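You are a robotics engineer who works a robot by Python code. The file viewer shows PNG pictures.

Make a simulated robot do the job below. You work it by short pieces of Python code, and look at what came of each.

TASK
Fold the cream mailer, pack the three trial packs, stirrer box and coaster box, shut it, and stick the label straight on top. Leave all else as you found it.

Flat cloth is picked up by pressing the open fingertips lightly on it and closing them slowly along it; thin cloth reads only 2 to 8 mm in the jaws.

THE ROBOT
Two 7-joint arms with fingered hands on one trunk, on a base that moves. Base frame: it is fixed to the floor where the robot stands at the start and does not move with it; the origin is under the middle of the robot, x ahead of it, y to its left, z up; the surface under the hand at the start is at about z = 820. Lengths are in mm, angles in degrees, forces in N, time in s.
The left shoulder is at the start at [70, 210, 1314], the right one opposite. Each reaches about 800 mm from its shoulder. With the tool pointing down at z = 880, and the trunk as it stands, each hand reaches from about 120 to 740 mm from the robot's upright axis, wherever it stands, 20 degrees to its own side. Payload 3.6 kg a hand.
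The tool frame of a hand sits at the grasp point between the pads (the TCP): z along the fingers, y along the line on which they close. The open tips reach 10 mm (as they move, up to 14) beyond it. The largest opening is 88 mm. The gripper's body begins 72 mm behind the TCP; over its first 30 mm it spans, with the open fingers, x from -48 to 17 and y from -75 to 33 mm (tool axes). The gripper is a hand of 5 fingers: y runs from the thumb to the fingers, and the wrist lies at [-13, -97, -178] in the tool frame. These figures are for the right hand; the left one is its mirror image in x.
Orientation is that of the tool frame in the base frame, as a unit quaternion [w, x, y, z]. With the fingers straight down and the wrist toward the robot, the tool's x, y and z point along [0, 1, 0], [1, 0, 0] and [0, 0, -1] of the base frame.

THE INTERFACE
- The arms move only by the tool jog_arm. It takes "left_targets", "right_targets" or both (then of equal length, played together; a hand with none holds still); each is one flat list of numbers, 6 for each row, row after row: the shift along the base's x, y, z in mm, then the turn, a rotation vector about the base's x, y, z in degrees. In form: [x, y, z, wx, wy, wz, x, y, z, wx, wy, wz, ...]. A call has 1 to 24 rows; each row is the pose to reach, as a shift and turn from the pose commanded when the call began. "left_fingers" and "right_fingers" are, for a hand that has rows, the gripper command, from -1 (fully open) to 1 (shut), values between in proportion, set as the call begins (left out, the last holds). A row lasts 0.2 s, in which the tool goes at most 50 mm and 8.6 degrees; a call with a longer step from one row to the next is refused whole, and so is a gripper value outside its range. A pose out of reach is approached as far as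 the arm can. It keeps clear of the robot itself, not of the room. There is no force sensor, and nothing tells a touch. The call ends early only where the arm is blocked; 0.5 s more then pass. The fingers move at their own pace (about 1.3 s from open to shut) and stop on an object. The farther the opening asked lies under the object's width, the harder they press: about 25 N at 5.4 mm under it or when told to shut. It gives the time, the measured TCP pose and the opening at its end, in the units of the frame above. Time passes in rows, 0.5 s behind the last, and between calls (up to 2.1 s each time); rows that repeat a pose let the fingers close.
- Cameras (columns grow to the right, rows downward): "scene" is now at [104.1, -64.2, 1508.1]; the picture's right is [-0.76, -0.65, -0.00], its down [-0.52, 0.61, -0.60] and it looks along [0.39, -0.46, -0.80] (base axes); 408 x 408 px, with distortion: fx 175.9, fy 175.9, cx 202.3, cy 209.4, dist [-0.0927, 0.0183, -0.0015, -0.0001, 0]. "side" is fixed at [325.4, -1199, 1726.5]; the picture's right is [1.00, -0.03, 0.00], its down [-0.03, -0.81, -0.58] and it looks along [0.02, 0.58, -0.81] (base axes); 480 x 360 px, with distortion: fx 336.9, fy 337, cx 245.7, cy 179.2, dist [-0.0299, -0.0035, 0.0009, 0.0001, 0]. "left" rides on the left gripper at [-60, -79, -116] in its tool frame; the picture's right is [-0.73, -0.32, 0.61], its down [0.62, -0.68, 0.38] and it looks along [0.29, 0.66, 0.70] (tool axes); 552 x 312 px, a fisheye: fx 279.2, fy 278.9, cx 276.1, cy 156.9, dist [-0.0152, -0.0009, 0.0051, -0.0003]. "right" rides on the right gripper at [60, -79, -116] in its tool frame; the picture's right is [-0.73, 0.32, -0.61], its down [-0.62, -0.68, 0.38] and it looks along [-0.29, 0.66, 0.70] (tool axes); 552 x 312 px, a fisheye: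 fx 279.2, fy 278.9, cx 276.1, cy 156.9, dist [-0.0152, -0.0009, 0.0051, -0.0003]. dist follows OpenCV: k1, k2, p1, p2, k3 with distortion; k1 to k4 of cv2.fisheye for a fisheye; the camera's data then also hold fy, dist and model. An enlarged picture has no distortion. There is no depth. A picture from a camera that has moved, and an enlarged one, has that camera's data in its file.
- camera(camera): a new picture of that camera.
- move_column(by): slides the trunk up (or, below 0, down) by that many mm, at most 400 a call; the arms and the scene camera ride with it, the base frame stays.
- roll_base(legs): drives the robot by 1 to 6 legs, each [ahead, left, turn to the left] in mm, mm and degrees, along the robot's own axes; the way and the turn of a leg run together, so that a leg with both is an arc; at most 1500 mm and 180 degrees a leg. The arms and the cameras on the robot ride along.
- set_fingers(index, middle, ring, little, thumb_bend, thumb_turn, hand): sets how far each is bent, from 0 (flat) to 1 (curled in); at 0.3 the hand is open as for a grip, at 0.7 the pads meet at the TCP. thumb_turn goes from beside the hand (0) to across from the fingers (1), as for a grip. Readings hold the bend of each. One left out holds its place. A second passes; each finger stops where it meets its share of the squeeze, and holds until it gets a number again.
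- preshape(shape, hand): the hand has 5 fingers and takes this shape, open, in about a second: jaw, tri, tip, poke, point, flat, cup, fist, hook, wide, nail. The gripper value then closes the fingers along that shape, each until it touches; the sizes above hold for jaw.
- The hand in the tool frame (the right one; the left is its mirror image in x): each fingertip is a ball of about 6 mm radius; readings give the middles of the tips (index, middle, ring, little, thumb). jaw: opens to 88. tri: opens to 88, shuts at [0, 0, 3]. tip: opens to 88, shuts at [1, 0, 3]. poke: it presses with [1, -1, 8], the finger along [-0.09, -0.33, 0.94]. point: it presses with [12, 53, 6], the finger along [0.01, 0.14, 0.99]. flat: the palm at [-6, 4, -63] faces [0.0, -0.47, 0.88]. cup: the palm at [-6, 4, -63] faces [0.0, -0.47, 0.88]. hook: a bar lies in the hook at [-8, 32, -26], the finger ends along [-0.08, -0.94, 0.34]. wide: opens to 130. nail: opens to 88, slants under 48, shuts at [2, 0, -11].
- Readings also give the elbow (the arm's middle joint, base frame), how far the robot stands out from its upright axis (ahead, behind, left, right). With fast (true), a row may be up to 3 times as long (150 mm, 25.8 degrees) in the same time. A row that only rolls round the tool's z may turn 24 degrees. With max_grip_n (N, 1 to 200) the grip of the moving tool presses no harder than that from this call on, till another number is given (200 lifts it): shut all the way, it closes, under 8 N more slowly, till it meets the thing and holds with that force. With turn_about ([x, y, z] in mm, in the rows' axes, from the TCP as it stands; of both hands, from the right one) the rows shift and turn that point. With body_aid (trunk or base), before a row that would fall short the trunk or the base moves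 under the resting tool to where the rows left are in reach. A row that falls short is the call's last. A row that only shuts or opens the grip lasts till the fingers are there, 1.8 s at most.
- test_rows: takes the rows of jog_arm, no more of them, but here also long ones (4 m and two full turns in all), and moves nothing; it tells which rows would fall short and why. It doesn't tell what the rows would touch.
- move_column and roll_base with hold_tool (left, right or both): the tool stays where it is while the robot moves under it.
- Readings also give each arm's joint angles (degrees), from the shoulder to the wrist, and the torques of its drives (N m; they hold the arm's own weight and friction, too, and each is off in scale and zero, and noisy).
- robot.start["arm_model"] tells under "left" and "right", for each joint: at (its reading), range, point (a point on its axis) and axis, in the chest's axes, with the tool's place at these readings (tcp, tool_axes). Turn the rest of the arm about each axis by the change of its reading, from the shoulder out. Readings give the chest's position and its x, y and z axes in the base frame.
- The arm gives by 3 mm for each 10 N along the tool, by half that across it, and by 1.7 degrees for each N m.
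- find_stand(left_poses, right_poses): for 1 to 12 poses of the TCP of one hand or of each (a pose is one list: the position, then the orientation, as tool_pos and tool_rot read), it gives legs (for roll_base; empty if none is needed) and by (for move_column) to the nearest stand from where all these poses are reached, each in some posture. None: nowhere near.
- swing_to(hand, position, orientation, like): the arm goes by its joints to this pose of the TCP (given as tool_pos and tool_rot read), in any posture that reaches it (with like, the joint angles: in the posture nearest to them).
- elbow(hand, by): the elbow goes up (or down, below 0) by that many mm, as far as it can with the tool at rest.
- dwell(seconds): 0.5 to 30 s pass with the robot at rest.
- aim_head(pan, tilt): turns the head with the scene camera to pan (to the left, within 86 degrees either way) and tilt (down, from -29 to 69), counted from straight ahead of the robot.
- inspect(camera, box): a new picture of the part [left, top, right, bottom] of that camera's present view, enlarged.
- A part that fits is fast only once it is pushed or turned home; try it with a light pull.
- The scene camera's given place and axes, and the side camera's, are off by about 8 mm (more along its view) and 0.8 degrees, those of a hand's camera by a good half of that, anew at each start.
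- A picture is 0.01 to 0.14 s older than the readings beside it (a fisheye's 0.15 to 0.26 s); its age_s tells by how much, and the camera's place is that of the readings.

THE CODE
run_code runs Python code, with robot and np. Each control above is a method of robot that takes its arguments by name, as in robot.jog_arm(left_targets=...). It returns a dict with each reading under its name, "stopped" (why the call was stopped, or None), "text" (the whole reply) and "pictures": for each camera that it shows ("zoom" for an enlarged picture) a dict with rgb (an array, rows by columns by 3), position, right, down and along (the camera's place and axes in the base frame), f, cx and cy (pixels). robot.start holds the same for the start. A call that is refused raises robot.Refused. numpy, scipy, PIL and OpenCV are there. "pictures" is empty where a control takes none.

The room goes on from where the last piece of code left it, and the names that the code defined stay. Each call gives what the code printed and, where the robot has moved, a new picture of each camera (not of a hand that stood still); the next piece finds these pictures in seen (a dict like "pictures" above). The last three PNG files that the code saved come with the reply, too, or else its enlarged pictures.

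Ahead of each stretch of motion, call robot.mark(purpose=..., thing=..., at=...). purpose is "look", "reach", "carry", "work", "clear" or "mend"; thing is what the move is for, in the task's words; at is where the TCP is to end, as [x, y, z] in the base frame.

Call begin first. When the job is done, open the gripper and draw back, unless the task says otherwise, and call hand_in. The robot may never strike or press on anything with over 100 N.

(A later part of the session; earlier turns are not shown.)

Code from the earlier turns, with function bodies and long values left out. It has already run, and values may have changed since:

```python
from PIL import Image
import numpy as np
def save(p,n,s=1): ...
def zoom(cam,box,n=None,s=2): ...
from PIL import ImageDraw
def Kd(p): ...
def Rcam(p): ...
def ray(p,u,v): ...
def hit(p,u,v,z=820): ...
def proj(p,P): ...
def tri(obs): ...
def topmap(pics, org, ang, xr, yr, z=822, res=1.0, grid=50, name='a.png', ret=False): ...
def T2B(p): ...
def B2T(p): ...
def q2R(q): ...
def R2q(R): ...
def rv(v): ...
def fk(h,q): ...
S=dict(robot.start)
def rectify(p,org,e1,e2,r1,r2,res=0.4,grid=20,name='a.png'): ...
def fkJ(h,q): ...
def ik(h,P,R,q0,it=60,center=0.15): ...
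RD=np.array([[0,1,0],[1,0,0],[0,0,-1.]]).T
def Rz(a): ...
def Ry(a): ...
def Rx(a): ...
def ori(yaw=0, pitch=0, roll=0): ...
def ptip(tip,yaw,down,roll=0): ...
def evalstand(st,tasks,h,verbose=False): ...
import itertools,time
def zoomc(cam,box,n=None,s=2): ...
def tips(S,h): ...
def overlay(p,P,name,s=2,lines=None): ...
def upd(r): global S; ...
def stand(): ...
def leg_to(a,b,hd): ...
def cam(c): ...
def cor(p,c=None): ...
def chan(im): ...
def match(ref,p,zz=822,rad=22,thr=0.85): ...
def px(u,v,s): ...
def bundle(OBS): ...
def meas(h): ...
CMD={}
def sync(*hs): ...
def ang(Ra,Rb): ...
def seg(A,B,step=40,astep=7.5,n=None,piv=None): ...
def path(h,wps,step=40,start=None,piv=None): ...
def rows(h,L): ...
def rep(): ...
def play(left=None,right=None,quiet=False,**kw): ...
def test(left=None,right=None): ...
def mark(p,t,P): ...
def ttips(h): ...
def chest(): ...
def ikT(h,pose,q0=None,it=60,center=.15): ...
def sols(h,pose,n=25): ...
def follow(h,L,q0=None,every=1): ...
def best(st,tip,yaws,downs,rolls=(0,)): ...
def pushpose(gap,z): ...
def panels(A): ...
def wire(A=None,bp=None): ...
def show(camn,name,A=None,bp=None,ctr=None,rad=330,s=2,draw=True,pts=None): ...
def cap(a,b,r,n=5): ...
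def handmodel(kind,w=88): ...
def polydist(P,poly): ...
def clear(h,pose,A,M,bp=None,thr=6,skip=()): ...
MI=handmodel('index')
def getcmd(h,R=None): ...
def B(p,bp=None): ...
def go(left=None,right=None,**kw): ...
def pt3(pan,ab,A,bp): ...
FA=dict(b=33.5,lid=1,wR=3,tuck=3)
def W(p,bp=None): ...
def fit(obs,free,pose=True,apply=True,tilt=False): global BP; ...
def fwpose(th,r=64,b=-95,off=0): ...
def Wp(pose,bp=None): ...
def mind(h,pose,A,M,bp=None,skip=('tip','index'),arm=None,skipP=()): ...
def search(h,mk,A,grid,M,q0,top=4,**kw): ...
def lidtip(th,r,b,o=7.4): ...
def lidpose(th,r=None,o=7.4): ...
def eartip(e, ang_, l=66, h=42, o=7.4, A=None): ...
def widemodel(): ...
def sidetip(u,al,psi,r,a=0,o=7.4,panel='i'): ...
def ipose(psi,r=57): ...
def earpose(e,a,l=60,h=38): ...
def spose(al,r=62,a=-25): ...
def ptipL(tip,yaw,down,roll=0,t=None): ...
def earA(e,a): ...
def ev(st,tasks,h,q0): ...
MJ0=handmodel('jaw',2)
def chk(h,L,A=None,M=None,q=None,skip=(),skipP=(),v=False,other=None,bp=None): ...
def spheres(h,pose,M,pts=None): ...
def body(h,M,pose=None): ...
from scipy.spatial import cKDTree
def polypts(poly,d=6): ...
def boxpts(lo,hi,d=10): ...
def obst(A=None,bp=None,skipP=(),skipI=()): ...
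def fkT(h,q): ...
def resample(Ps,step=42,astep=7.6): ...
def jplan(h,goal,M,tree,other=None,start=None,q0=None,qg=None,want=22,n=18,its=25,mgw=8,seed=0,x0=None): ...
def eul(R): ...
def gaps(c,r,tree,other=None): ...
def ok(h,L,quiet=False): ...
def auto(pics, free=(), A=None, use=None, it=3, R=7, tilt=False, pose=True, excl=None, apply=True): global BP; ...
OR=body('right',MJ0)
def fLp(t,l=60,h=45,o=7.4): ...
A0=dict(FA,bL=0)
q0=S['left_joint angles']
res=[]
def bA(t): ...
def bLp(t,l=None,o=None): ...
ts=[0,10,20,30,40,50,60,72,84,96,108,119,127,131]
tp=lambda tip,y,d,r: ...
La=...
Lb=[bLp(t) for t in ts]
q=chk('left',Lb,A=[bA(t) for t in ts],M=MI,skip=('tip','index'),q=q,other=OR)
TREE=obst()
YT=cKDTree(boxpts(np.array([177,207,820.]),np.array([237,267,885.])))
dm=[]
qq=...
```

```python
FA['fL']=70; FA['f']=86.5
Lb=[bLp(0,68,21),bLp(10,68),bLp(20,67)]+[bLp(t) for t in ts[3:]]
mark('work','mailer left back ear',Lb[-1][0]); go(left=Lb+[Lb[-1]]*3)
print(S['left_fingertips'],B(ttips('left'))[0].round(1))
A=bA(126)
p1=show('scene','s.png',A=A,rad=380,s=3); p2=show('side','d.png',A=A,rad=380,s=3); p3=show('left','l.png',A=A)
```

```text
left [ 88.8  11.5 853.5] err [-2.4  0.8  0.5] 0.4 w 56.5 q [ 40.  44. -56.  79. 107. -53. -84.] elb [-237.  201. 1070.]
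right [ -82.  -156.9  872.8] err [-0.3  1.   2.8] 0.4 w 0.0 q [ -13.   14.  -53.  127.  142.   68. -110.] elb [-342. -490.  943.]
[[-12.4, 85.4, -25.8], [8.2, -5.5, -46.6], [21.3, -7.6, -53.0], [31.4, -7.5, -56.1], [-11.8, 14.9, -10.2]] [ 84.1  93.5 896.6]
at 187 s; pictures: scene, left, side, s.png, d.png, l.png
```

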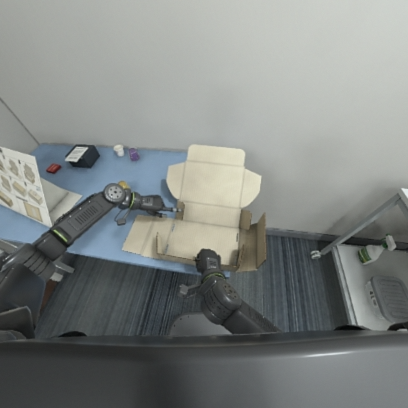

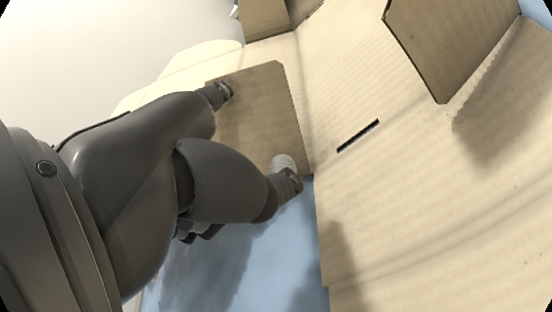

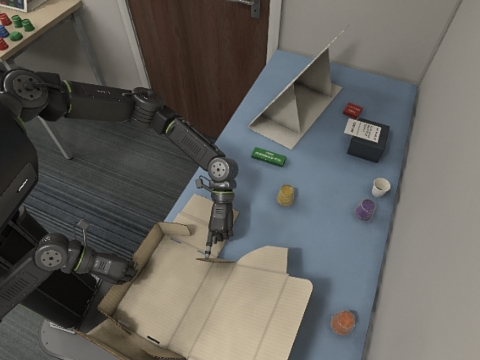

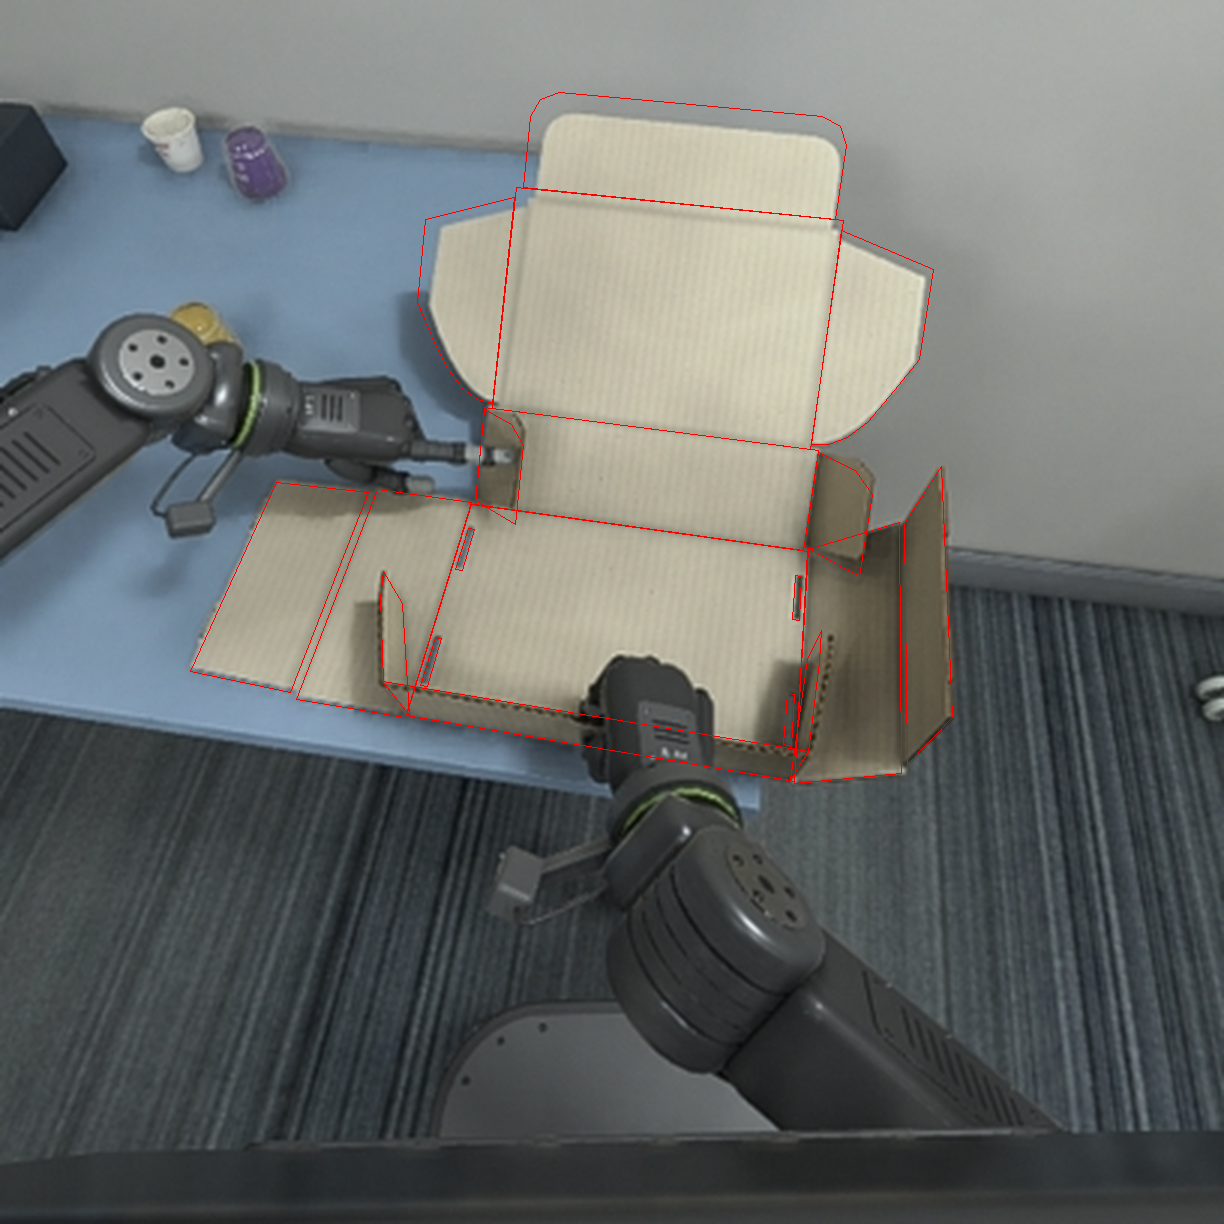

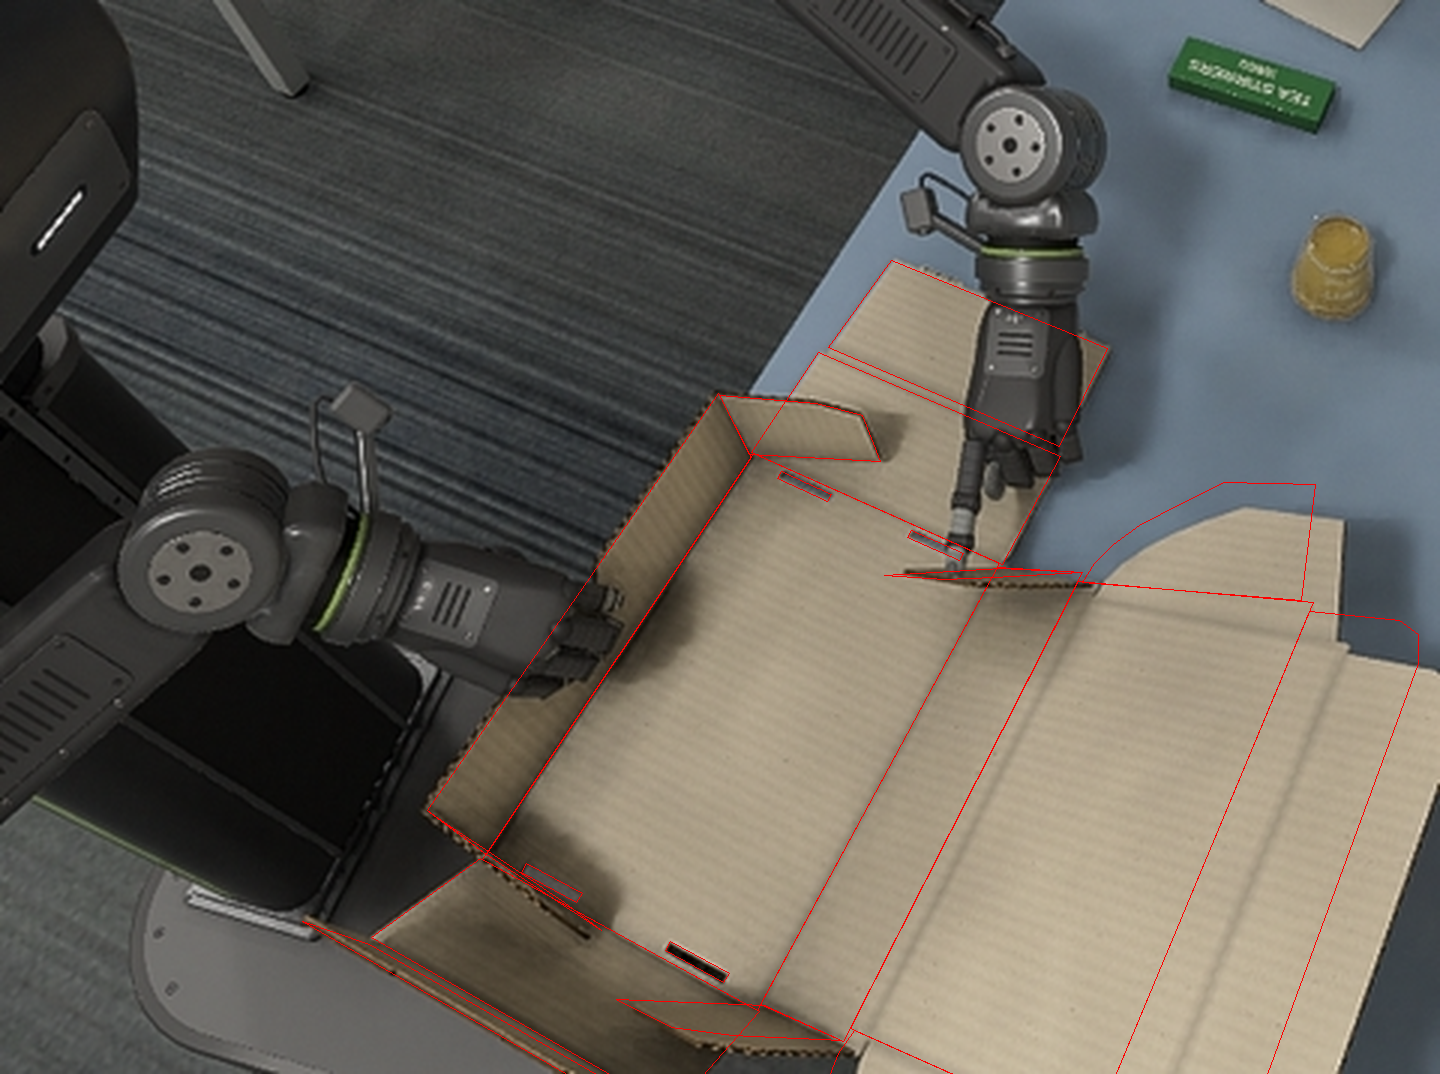

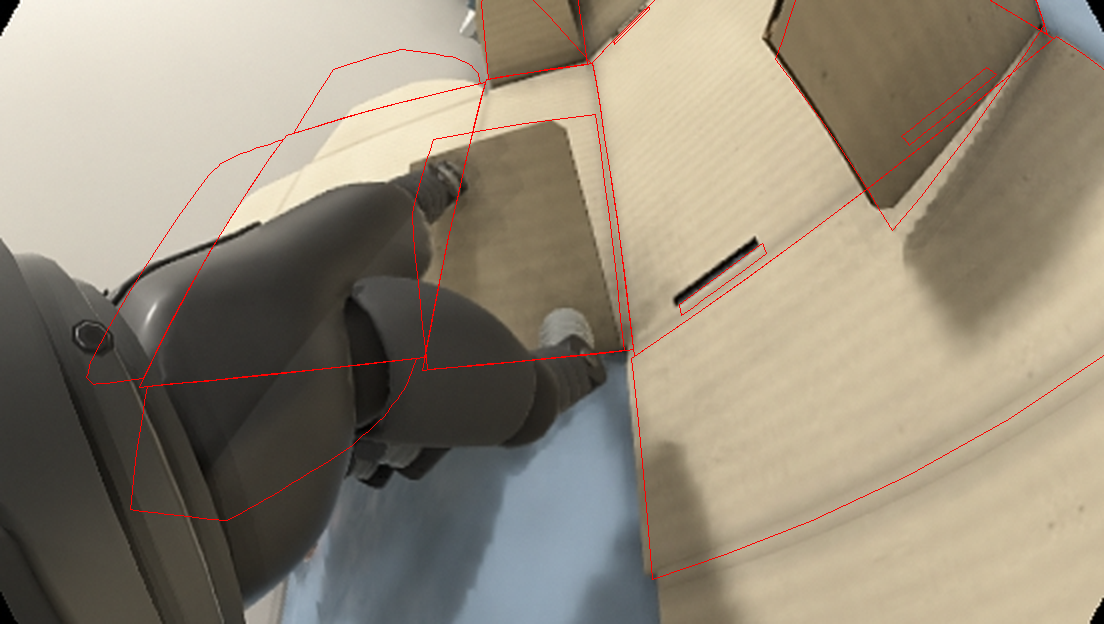

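```python
def flatmodel(tips=None):
    M={k:v for k,v in MI.items() if k in('palm','wrist','cam')}
    K=[(11,18,-68),(-7,19,-67),(-24,18,-68),(-39,12,-72)]
    T=[(9.6,82,-21.3),(-8.5,86,-18),(-25,83,-21),(-43,68,-33)] if tips is None else tips[:4]
    for n,k,t in zip(('f1','f2','f3','f4'),K,T): M[n]=np.array(cap(k,t,7.8,9))
    M['thumb']=np.array(cap((12,-25,-85),(25,-5,-65),12)+cap((25,-5,-65),(35,28,-45) if tips is None else tips[4],8))
    return M,np.array(K,float),np.array(T,float)
MF,FK,FT=flatmodel()
def earpt(e,A,l,h):
    panels(A); R,t=panels.T[e]; s=1 if e[0]=='b' else -1; u=1 if e[1]=='L' else -1
    return R@np.array([s*(86.5+h),u*(129.5+l),821.7])+t
def platepose(beta,yaw,pit,rol,l=50,s=22,off=0,e=70):
    # little finger's axis, s mm beyond its knuckle, rests on the back ear's top edge
    A=dict(FA,b=beta,bL=e); h=np.interp(l,[0,57.5,82.5],[76,72,60.5]); P=earpt('bL',A,l,h+7.8+off)
    R=Rz(yaw)@Ry(36.5-pit)@Rx(rol)@Ry(-36.5)@RD; d=FT[3]-FK[3]; c=(FK[3]+d/np.linalg.norm(d)*s)*[-1,1,1]
    return Wp((P-R@c,R))
q0=S['left_joint angles']
for beta,opts in ((42,itertools.product((-85,-75,-65),(15,25),(-45,-30))),(87,itertools.product((-85,-75,-65,-55),(28,34),(0,8)))):
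    for yaw,pit,rol in opts:
        p=platepose(beta,yaw,pit,rol); q,e,mg,pts=ikT('left',p,q0,50)
        print(beta,yaw,pit,rol,round(e),round(mg),q.round(),pts[3].round(),clear('left',p,dict(FA,b=beta,bL=70),MF,thr=8))
```

```text
42 -85 15 -45 0 3 [ 56.  35. -74.  59. 127. -78. -51.] [-168.  174. 1100.] ['palm-bL -1', 'f3-bL 3', 'f4-bL -2']
42 -85 15 -30 0 7 [ 54.  36. -71.  62. 123. -74. -64.] [-177.  178. 1095.] ['palm-bL -6', 'f2-bL 4', 'f3-bL -1', 'f4-bL -2']
42 -85 25 -45 7 0 [ 54.  32. -72.  51. 136. -81. -60.] [-166.  161. 1088.] ['palm-bL -1', 'f3-bL 2', 'f4-bL -1']
42 -85 25 -30 0 2 [ 50.  33. -66.  54. 129. -79. -72.] [-177.  165. 1078.] ['palm-bL -7', 'f2-bL 2', 'f3-bL -2', 'f4-bL -1']
42 -75 15 -45 0 12 [ 48.  38. -63.  69. 120. -69. -40.] [-197.  185. 1080.] ['palm-bL -3', 'f3-bL 4', 'f4-bL -1']
42 -75 15 -30 0 15 [ 46.  39. -61.  71. 115. -66. -52.] [-205.  188. 1075.] ['palm-bL -7', 'f2-bL 7', 'f3-bL 1', 'f4-bL -1']
42 -75 25 -45 0 8 [ 44.  36. -57.  63. 126. -73. -49.] [-201.  174. 1063.] ['palm-bL -4', 'f3-bL 3', 'f4-bL -1']
42 -75 25 -30 0 12 [ 42.  36. -56.  66. 123. -69. -62.] [-210.  177. 1059.] ['palm-bL -10', 'f2-bL 4', 'f3-bL -1', 'f4-bL -1']
42 -65 15 -45 0 21 [ 42.  40. -57.  77. 114. -60. -30.] [-220.  193. 1067.] ['palm-bL -6', 'f3-bL 5', 'f4-bL -1']
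42 -65 15 -30 0 25 [ 41.  41. -57.  80. 109. -56. -42.] [-226.  196. 1066.] ['palm-bL -7', 'f3-bL 1', 'f4-bL -1']
42 -65 25 -45 0 17 [ 35.  37. -47.  73. 119. -64. -40.] [-232.  177. 1042.] ['palm-bL -7', 'f3-bL 2', 'f4-bL -1']
42 -65 25 -30 0 21 [ 33.  37. -46.  75. 114. -60. -52.] [-239.  178. 1038.] ['palm-bL -9', 'f2-bL 8', 'f3-bL -2', 'f4-bL -2']
87 -85 28 0 0 14 [ 31.  43. -51.  76. 122. -67. -97.] [-261.  198. 1046.] ['palm-fL 3', 'palm-bL 1', 'f3-bL 2', 'f4-bL -1', 'thumb-fL -7']
87 -85 28 8 0 15 [  29.   42.  -48.   76.  120.  -66. -105.] [-265.  194. 1039.] ['palm-fL -1', 'palm-bL -2', 'f1-fL 4', 'f2-bL 6', 'f3-bL 0', 'f4-bL -1', 'thumb-fL -6']
87 -85 34 0 0 10 [  29.   40.  -48.   72.  126.  -71. -102.] [-261.  187. 1034.] ['palm-fL 1', 'palm-bL -1', 'f3-bL 2', 'f4-bL -1', 'thumb-fL -9']
87 -85 34 8 0 11 [  27.   39.  -44.   72.  124.  -70. -109.] [-265.  182. 1028.] ['palm-fL -3', 'palm-bL -4', 'f1-fL 3', 'f2-bL 4', 'f3-bL -0', 'f4-bL -1', 'thumb-fL -9']
87 -75 28 0 0 22 [ 21.  43. -40.  84. 114. -59. -89.] [-294.  194. 1027.] ['palm-fL 2', 'palm-bL -1', 'f3-bL 3', 'f4-bL -1', 'thumb-fL -9']
87 -75 28 8 0 23 [ 19.  41. -37.  84. 112. -58. -97.] [-298.  189. 1021.] ['palm-fL -4', 'palm-bL -4', 'f1-fL 6', 'f2-bL 7', 'f3-bL 1', 'f4-bL -1', 'thumb-fL -8']
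87 -75 34 0 0 18 [ 19.  39. -36.  80. 118. -63. -94.] [-297.  180. 1014.] ['palm-fL -0', 'palm-bL -2', 'f3-bL 2', 'f4-bL -1', 'thumb-fL -8']
87 -75 34 8 0 19 [  17.   38.  -33.   80.  116.  -62. -102.] [-300.  174. 1008.] ['palm-fL -5', 'palm-bL -6', 'f1-fL 5', 'f2-bL 6', 'f3-bL 0', 'f4-bL -1', 'thumb-fL -8']
87 -65 28 0 0 32 [ 14.  43. -35.  91. 108. -49. -81.] [-321.  191. 1018.] ['palm-fL 1', 'palm-bL -3', 'f3-bL 4', 'f4-bL -2', 'thumb-fL -11']
87 -65 28 8 0 33 [ 12.  42. -33.  91. 107. -48. -88.] [-324.  187. 1013.] ['palm-fL -5', 'palm-bL -3', 'f3-bL 2', 'f4-bL -2', 'thumb-fL -13']
87 -65 34 0 0 27 [ 10.  38. -28.  88. 111. -54. -87.] [-327.  171.  999.] ['palm-fL -3', 'palm-bL -4', 'f3-bL 4', 'f4-bL -1', 'thumb-fL -10']
87 -65 34 8 0 28 [  9.  36. -26.  88. 110. -53. -95.] [-330.  165.  994.] ['palm-fL -8', 'palm-bL -5', 'f3-bL 2', 'f4-bL -1', 'thumb-fL -11']
87 -55 28 0 0 45 [ 10.  45. -36.  98. 103. -36. -71.] [-337.  197. 1020.] ['palm-fL 0', 'palm-bL -4', 'f3-bL 5', 'f4-bL -2', 'thumb-fL -11']
87 -55 28 8 0 47 [  9.  44. -35.  97. 101. -34. -79.] [-340.  194. 1016.] ['palm-fL -5', 'palm-bL -5', 'f3-bL 4', 'f4-bL -2', 'thumb-fL -11']
87 -55 34 0 0 39 [  5.  38. -27.  94. 106. -42. -80.] [-349.  167.  994.] ['palm-fL -3', 'palm-bL -6', 'f3-bL 4', 'f4-bL -1', 'thumb-fL -13']
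87 -55 34 8 0 40 [  4.  36. -25.  94. 104. -41. -88.] [-352.  162.  990.] ['palm-fL -8', 'palm-bL -7', 'f3-bL 2', 'f4-bL -1', 'thumb-fL -13']
at 187 s; pictures: none, as the robot has not moved
```

```python
FA.update(bL=70,b=41)
preP=platepose(42,-76,16,-38,s=105,off=14); print(B(preP[0]).round())
La=[bLp(120),bLp(106),bLp(90),bLp(72,o=9),bLp(66,o=22)]
TREE=obst(); OR=body('right',MJ0)
mid=(La[-1][0]+[-8,45,22],ori(-73,15,-5))
La+=path('left',[mid,preP],30,start=La[-1])
q=chk('left',La,A=[dict(FA,bL=x) for x in [120,106,90,72]+[68]*(len(La)-4)],M=MI)
print(clear('left',preP,FA,MF,thr=25), gaps(*spheres('left',preP,MF),TREE).min(), len(La))
for w in (88,50,10): print(clear('left',preP,FA,handmodel('jaw',w),thr=25))
```

```text
[ 32. 202. 921.]
 margin [28, 29, 30, 29, 27, 20, 14, 8, 2, 4, 4, 5, 6, 7] 
 clear [1, 1, 0, -1, 14, 24, 34, 48, 62, 47, 33, 25, 26, 33]   
 q [ 54.  48. -69.  69. 129. -74. -53.] elb [-215.  224. 1119.]
['f2-bL 20', 'f3-bL 15'] 15.218798670243192 14
['ftips-bL 5', 'fing-bL 8']
['ftips-bL 19', 'fing-bL 19']
[]
at 187 s; pictures: none, as the robot has not moved
```

```python
preP=platepose(42,-68,16,-38,s=112,off=20); print(B(preP[0]).round())
La=[bLp(120),bLp(106),bLp(90),bLp(72,o=9),bLp(66,o=22)]
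La+=path('left',[(La[-1][0]+[-22,22,22],ori(-68,15,-2)),preP],30,start=La[-1])
q=chk('left',La,A=[dict(FA,bL=x) for x in [120,106,90,72]+[68]*(len(La)-4)],M=MI)
cl=[min(gaps(*spheres('left',preP,M),TREE)) for M in (MF,handmodel('jaw',88),handmodel('jaw',50))]; print(cl); assert min(cl)>8
mark('reach','mailer left back ear',preP[0]); go(left=La)
upd(robot.preshape(shape='flat',hand='left')); rep(); print(S['left_fingertips'],S['left_bend'])
p1=show('scene','s.png',rad=380,s=3); p2=show('side','d.png',rad=380,s=3); p3=show('left','l.png')
```

```text
[ 26. 194. 927.]
 margin [28, 29, 30, 29, 27, 23, 19, 16, 13, 13, 13, 13, 13, 14] 
 clear [1, 1, 0, -1, 14, 18, 23, 30, 40, 30, 25, 26, 32, 40]   
 q [ 45.  52. -57.  79. 123. -67. -42.] elb [-246.  234. 1105.]
[np.float64(21.748009262429402), np.float64(5.607578122406496), np.float64(20.565028624380655)]
Traceback (most recent call last):
  File "code100", line 5, in <module>
    cl=[min(gaps(*spheres('left',preP,M),TREE)) for M in (MF,handmodel('jaw',88),handmodel('jaw',50))]; print(cl); assert min(cl)>8
                                                                                                                          ^^^^^^^^^
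AssertionError
at 187 s; pictures: none, as the robot has not moved
```

```python
preP=platepose(42,-68,16,-38,s=126,off=22); print(B(preP[0]).round())
La=[bLp(120),bLp(106),bLp(90),bLp(72,o=9),bLp(66,o=22)]
La+=path('left',[(La[-1][0]+[-22,22,22],ori(-68,15,-2)),preP],30,start=La[-1])
cl=[min(gaps(*spheres('left',preP,M),TREE)) for M in (MF,handmodel('jaw',88),handmodel('jaw',50))]; print(cl); assert min(cl)>8
mark('reach','mailer left back ear',preP[0]); go(left=La)
upd(robot.preshape(shape='flat',hand='left')); rep(); print(S['left_fingertips'],S['left_bend'])
p1=show('scene','s.png',rad=380,s=3); p2=show('side','d.png',rad=380,s=3); p3=show('left','l.png')
```

```text
[ 22. 206. 934.]
[np.float64(28.2180806552923), np.float64(19.525715522196304), np.float64(34.13838865655172)]
left [ 27.3  44.5 935.3] err [-2.5 -1.4  1.7] 0.4 w 51.5 q [ 44.  54. -56.  80. 124. -68. -43.] elb [-253.  233. 1113.]
right [ -82.  -156.9  872.7] err [-0.3  1.   2.7] 0.4 w 0.0 q [ -13.   14.  -53.  127.  142.   68. -110.] elb [-341. -490.  945.]
left [ 26.3  45.2 933.8] err [-3.5 -0.7  0.2] 0.4 w 80.6 q [ 44.  54. -56.  80. 124. -68. -44.] elb [-253.  233. 1113.]
right [ -82.  -156.9  872.7] err [-0.3  1.   2.7] 0.4 w 0.0 q [ -13.   14.  -53.  127.  142.   68. -110.] elb [-341. -490.  945.]
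[[-10.1, 79.9, -21.4], [9.1, 86.6, -12.9], [27.3, 73.0, -12.0], [47.1, 55.8, -23.3], [-37.5, 46.6, -38.7]] [0.01, 0.03, 0.1, 0.16, 0.33, 0.12]
at 191 s; pictures: scene, left, side, s.png, d.png, l.png
```

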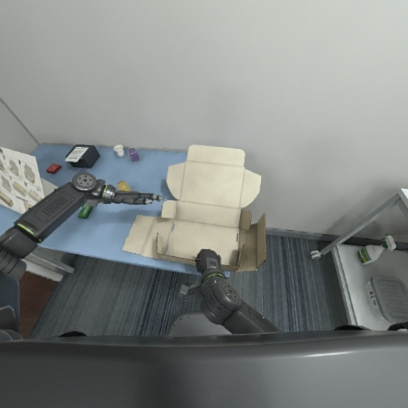

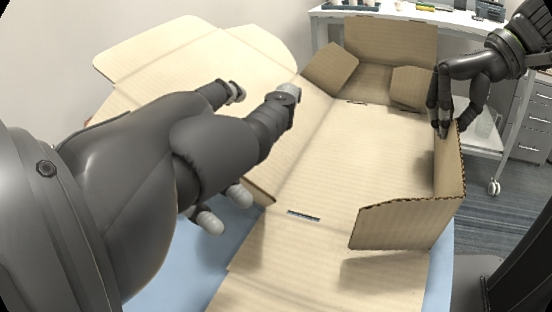

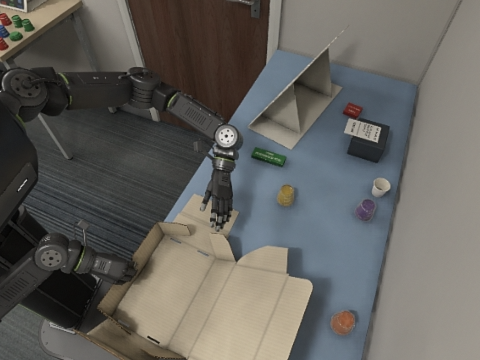

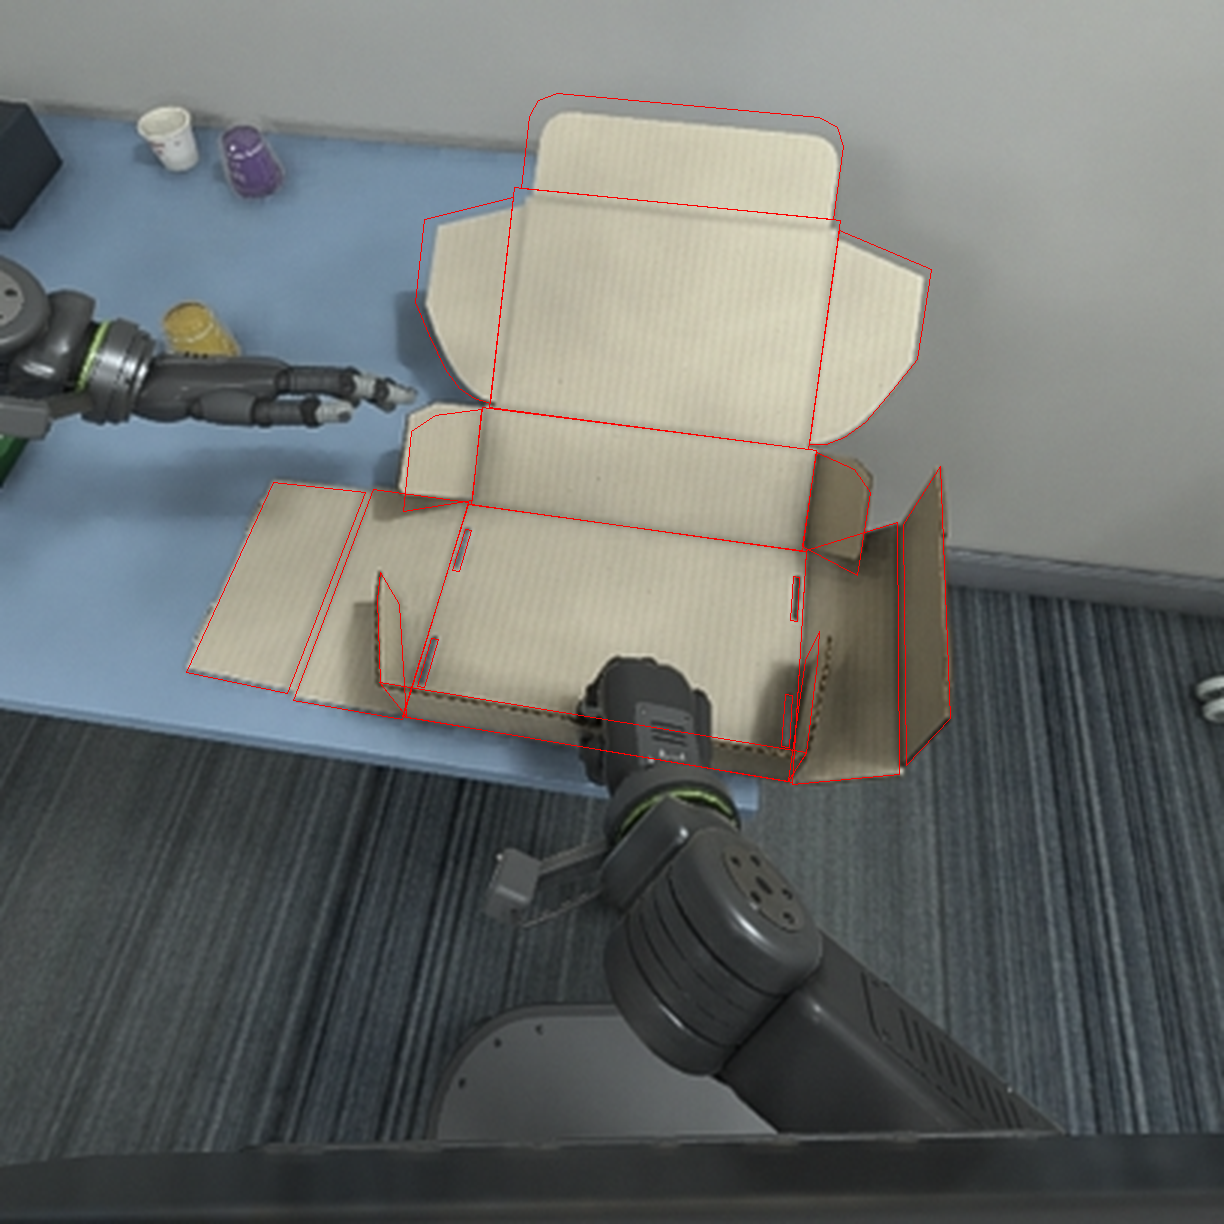

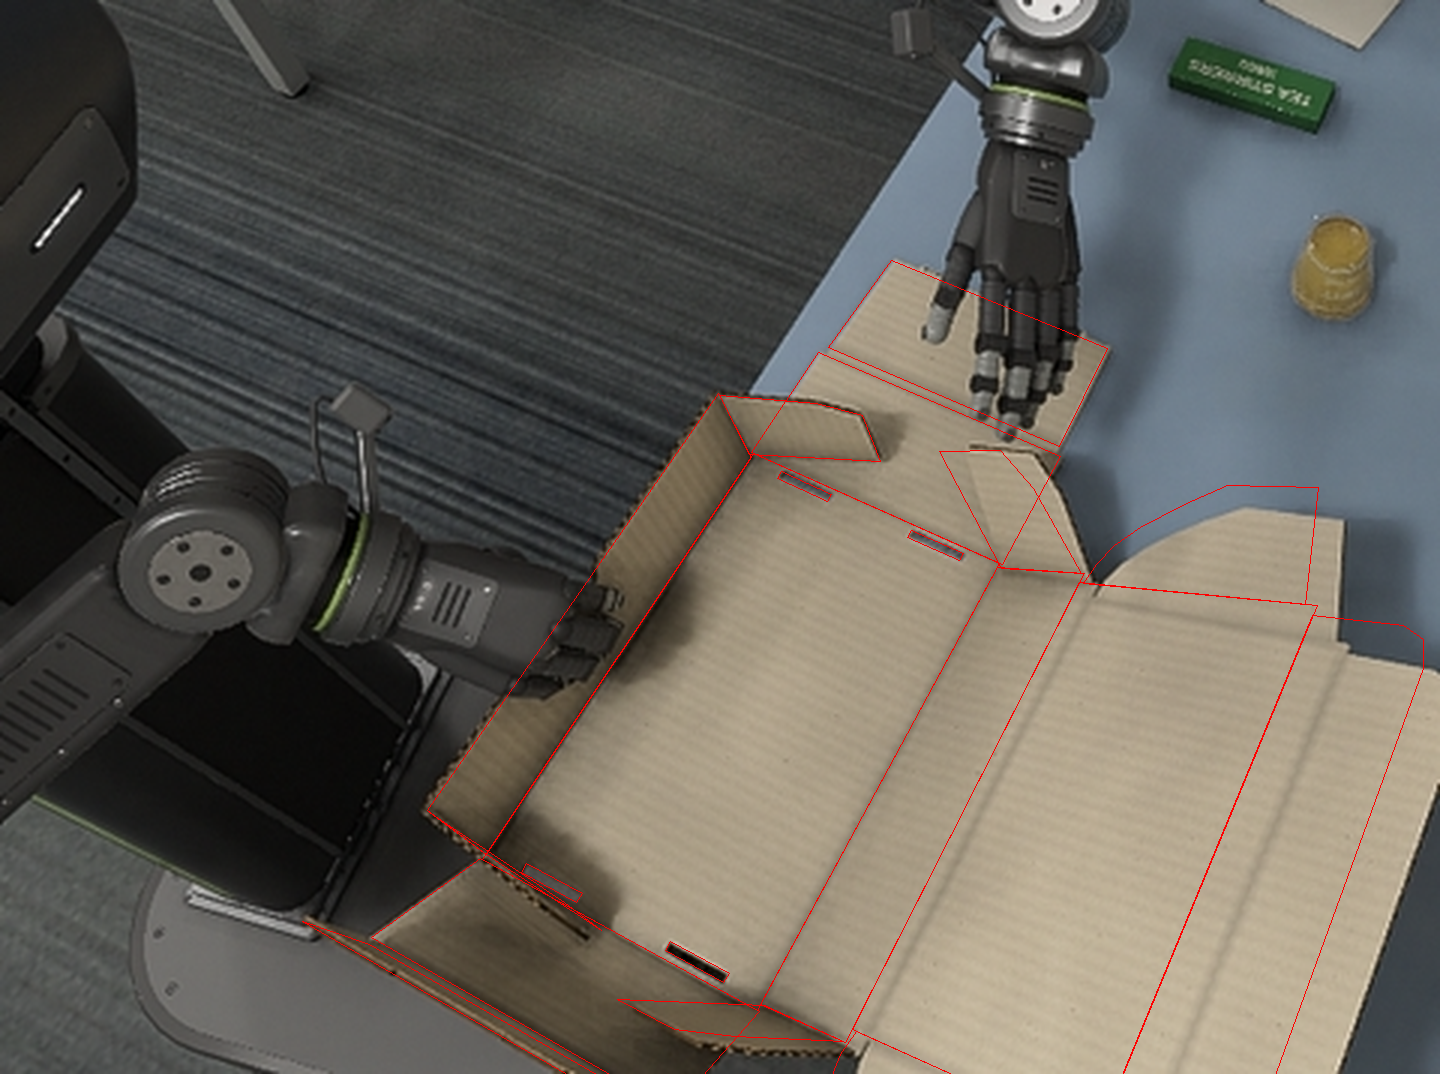

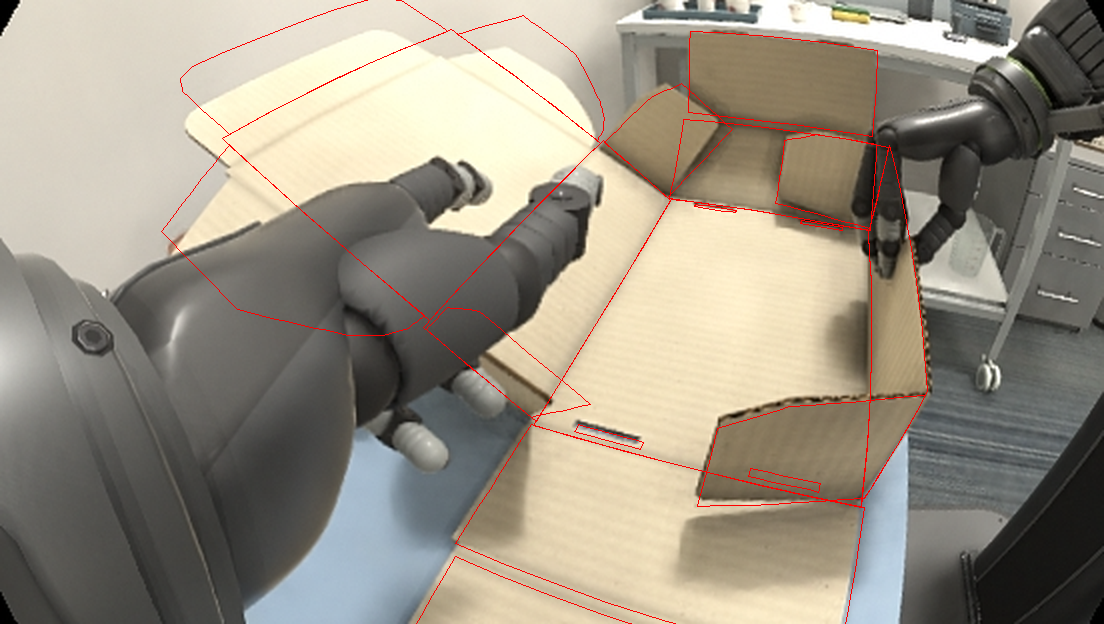

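```python
A_,bp_=fit([(p2,3,[('iL',84,293.5,1109,348),('wL',303,192,1346,520),('wL',239,192,1242,508),('base',28,126.5,909,535),('base',64,126.5,963,557),('base',28,-126.5,668,947),('base',64,-126.5,726,978),('bL',90,212,970,447),('bL',147,212,1042,452),('b',164.5,129.5,1095,583),('lid',334.5,123.5,1349,648)]),
 (p1,3,[('iL',-81,293.5,187,672),('iL',81,293.5,273,482),('wR',303,-192,924,278),('wL',303,192,437,227),('sR',-88,-211,901,773),('bL',90,212,399,489),('bL',147,212,406,417),('bR',90,-212,856,559)])],['b','lid','bL','bR'])
r=robot.test_rows(left_targets=[0.]*6); print(r['text'])
f=cor(cam('side')); c=T2B(CMD['left'][0]+[40,0,40]); u,v=proj(f,c)[0]; ph1=cor(zoomc('side',[u-45,v-45,u+45,v+45]))
f=cor(cam('scene')); u,v=proj(f,c)[0]; ph2=cor(zoomc('scene',[u-36,v-36,u+36,v+36]))
def drawM(p,h,M,name,pose=None,s=2):
    pose=meas(h) if pose is None else pose; im=Image.fromarray(p['rgb']); im=im.resize((im.width*s,im.height*s),Image.LANCZOS); d=ImageDraw.Draw(im)
    c,r=spheres(h,pose,{k:v for k,v in M.items() if k not in('wrist','cam')}); cb=T2B(c); uv=(proj(p,cb)+.5)*s-.5; rr=r*p['f']/np.linalg.norm(cb-p['position'],axis=1)*s
    for (u,v),x in zip(uv,rr): d.ellipse([u-x,v-x,u+x,v+x],outline=(255,0,0))
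    im.save(name)
MF,FK,FT=flatmodel([(10,81,-22),(-9,88,-14),(-27,80,-19),(-46,64,-31),(36,50,-42)])
drawM(ph1,'left',MF,'h1.png'); drawM(ph2,'left',MF,'h2.png')
```

```text
BP [   3.5 -159.8   -1.3] {'b': 32.1, 'lid': 0.0, 'bL': 61.4, 'bR': 70.8} res [ 2.  2. -1.  1.  3.  0.  0. -1. -1.  0. -0. -0. -0.  0. -1. -2. -1. -0.
  1.  2.  0. -2.  0. -0.  1.  0. -0. -4. -0.  1. -0.  1. -3.  2.  0. -3.
  0. -1.]
every row is in reach
left fingertips at the last pose, as now bent (base frame): [[253.0, -789.0, 969.0], [267.0, -793.0, 954.0], [276.0, -779.0, 940.0], [293.0, -757.0, 934.0], [231.0, -755.0, 994.0]]
at 191 s; pictures: scene, side, h1.png, h2.png
```

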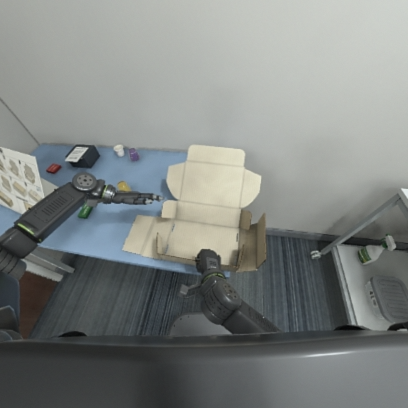

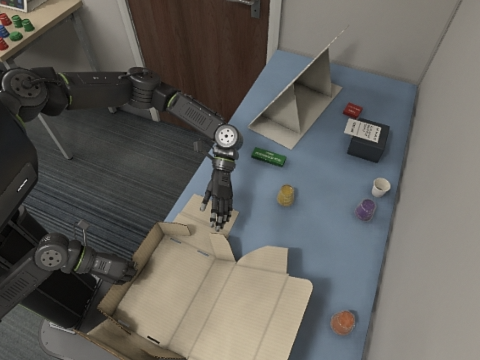

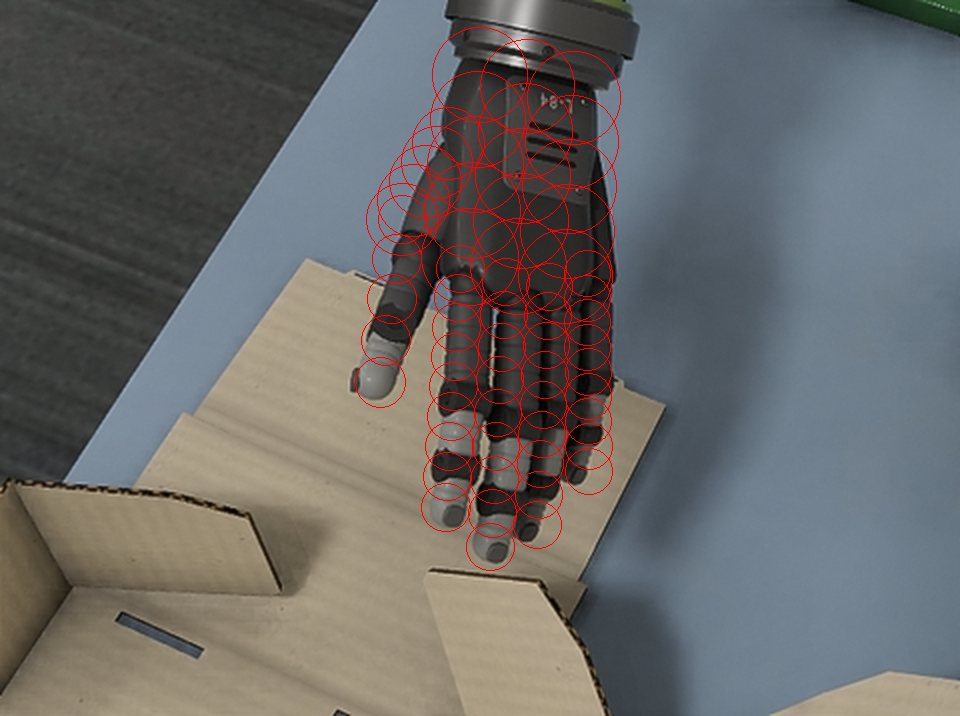

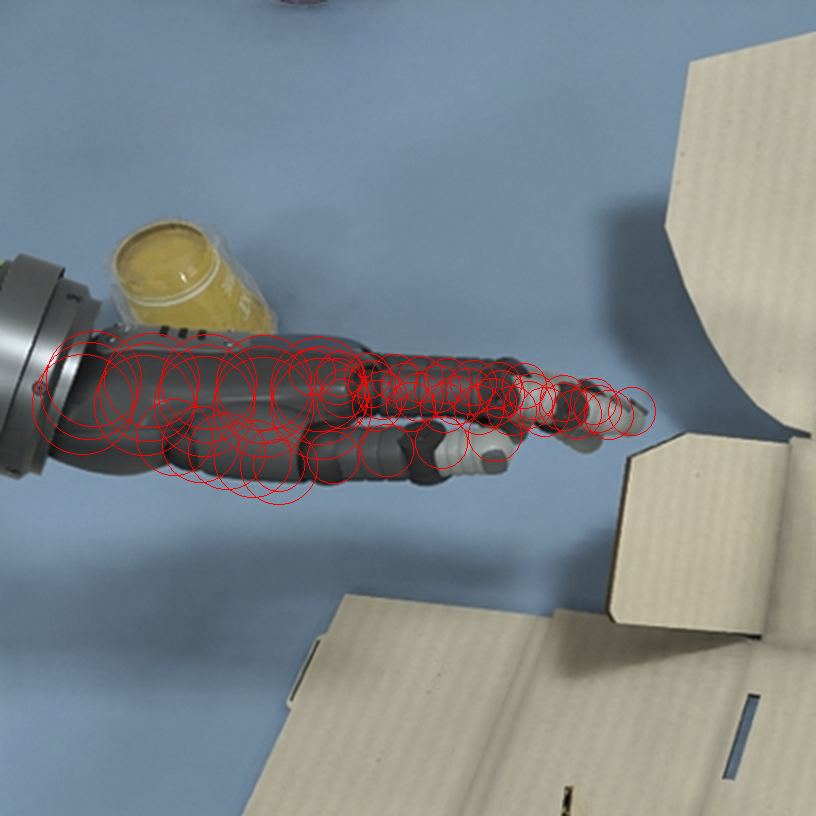

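```python
MF['thumb']=np.array(cap((8,-30,-83),(22,3,-62),11)+cap((22,3,-62),(36,48,-41),7.5,6))
def cp(beta,off=0,s=30,dr=0,l=None):
    f=lambda v:float(np.interp(beta,[32,60,87],v))
    return platepose(beta,f([-70,-75,-79]),f([14,24,32]),f([-54,-36,-16])+dr,l=f([46,48,50]) if l is None else l,s=s,off=off,e=f([61.5,66,70]))
cA=lambda beta:dict(FA,b=beta,bL=float(np.interp(beta,[32,60,87],[61.5,66,70])))
La=path('left',[cp(32,18,95),cp(32,14,55),cp(32,10,32)],25)
q=chk('left',La,M=MF)
bs=[32,37,42,47,52,57,62,67,72,77,81,84,86]
Lb=[cp(b) for b in bs]; q=chk('left',Lb,A=[cA(b) for b in bs],M=MF,q=q,skip=('f4',),other=OR)
for b in (32,47,62,77,86): print(b,B(cp(b)[0]).round(),clear('left',cp(b),cA(b),MF,thr=10))
print(ok('left',La+Lb))
```

```text
margin [10, 9, 7, 9, 10, 11] 
 clear [20, 21, 22, 15, 13, 6]   
 q [ 51.  35. -63.  62. 122. -70. -32.] elb [-181.  174. 1085.]
 margin [12, 12, 12, 13, 13, 13, 13, 13, 13, 14, 13, 13, 13] 
 clear [-4, -2, -1, 1, 2, 3, 4, 5, 6, 6, 7, 7, 7] 
 other [181, 173, 164, 156, 148, 141, 134, 125, 116, 108, 102, 98, 95] 
 q [ 27.  44. -47.  78. 125. -68. -80.] elb [-274.  200. 1042.]
32 [ 62. 124. 894.] ['palm-bL -4', 'f3-bL 5', 'f4-bL -1', 'f4-lid 10']
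47 [ 38. 129. 893.] ['palm-bL 1', 'f3-bL 6', 'f4-bL -2']
62 [ 16. 133. 884.] ['palm-bL 4', 'f3-bL 7', 'f4-bL -2']
77 [ -3. 136. 868.] ['palm-bL 6', 'f3-bL 7', 'f4-bL -2']
86 [-13. 136. 856.] ['palm-bL 7', 'f3-bL 7', 'f4-bL -2']
True
at 191 s; pictures: scene, side
```

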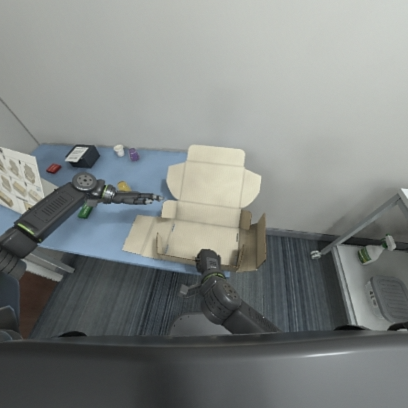

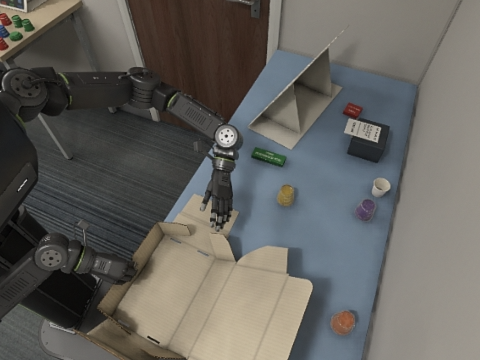

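```python
SS=lambda b:float(np.interp(b,[32,87],[36,30]))
La=path('left',[cp(32,18,95),cp(32,14,58),cp(32,9,37)],28)
Lb=[cp(b,s=SS(b)) for b in (32,37,42,47,52,57,62)]
mark('work','mailer back wall',Lb[-1][0]); go(left=La+Lb)
print(S['left_fingertips'],S['left_bend'])
A=cA(60)
p1=show('scene','s.png',A=A,rad=380,s=3); p2=show('side','d.png',A=A,rad=380,s=3); p3=show('left','l.png',A=A)
```

```text
left [ 19.6 -23.9 886. ] err [-2.1  0.4  0.8] 0.4 w 80.6 q [ 38.  44. -55.  76. 125. -68. -57.] elb [-239.  200. 1067.]
right [ -82.  -157.   872.6] err [-0.3  0.9  2.6] 0.3 w 0.0 q [ -13.   14.  -53.  127.  142.   68. -110.] elb [-342. -490.  943.]
[[-10.1, 79.9, -21.4], [8.8, 89.1, -16.0], [26.8, 82.3, -19.7], [45.7, 63.0, -29.1], [-34.0, 48.4, -39.9]] [0.01, 0.0, 0.0, 0.0, 0.7, 0.0]
at 194 s; pictures: scene, left, side, s.png, d.png, l.png
```

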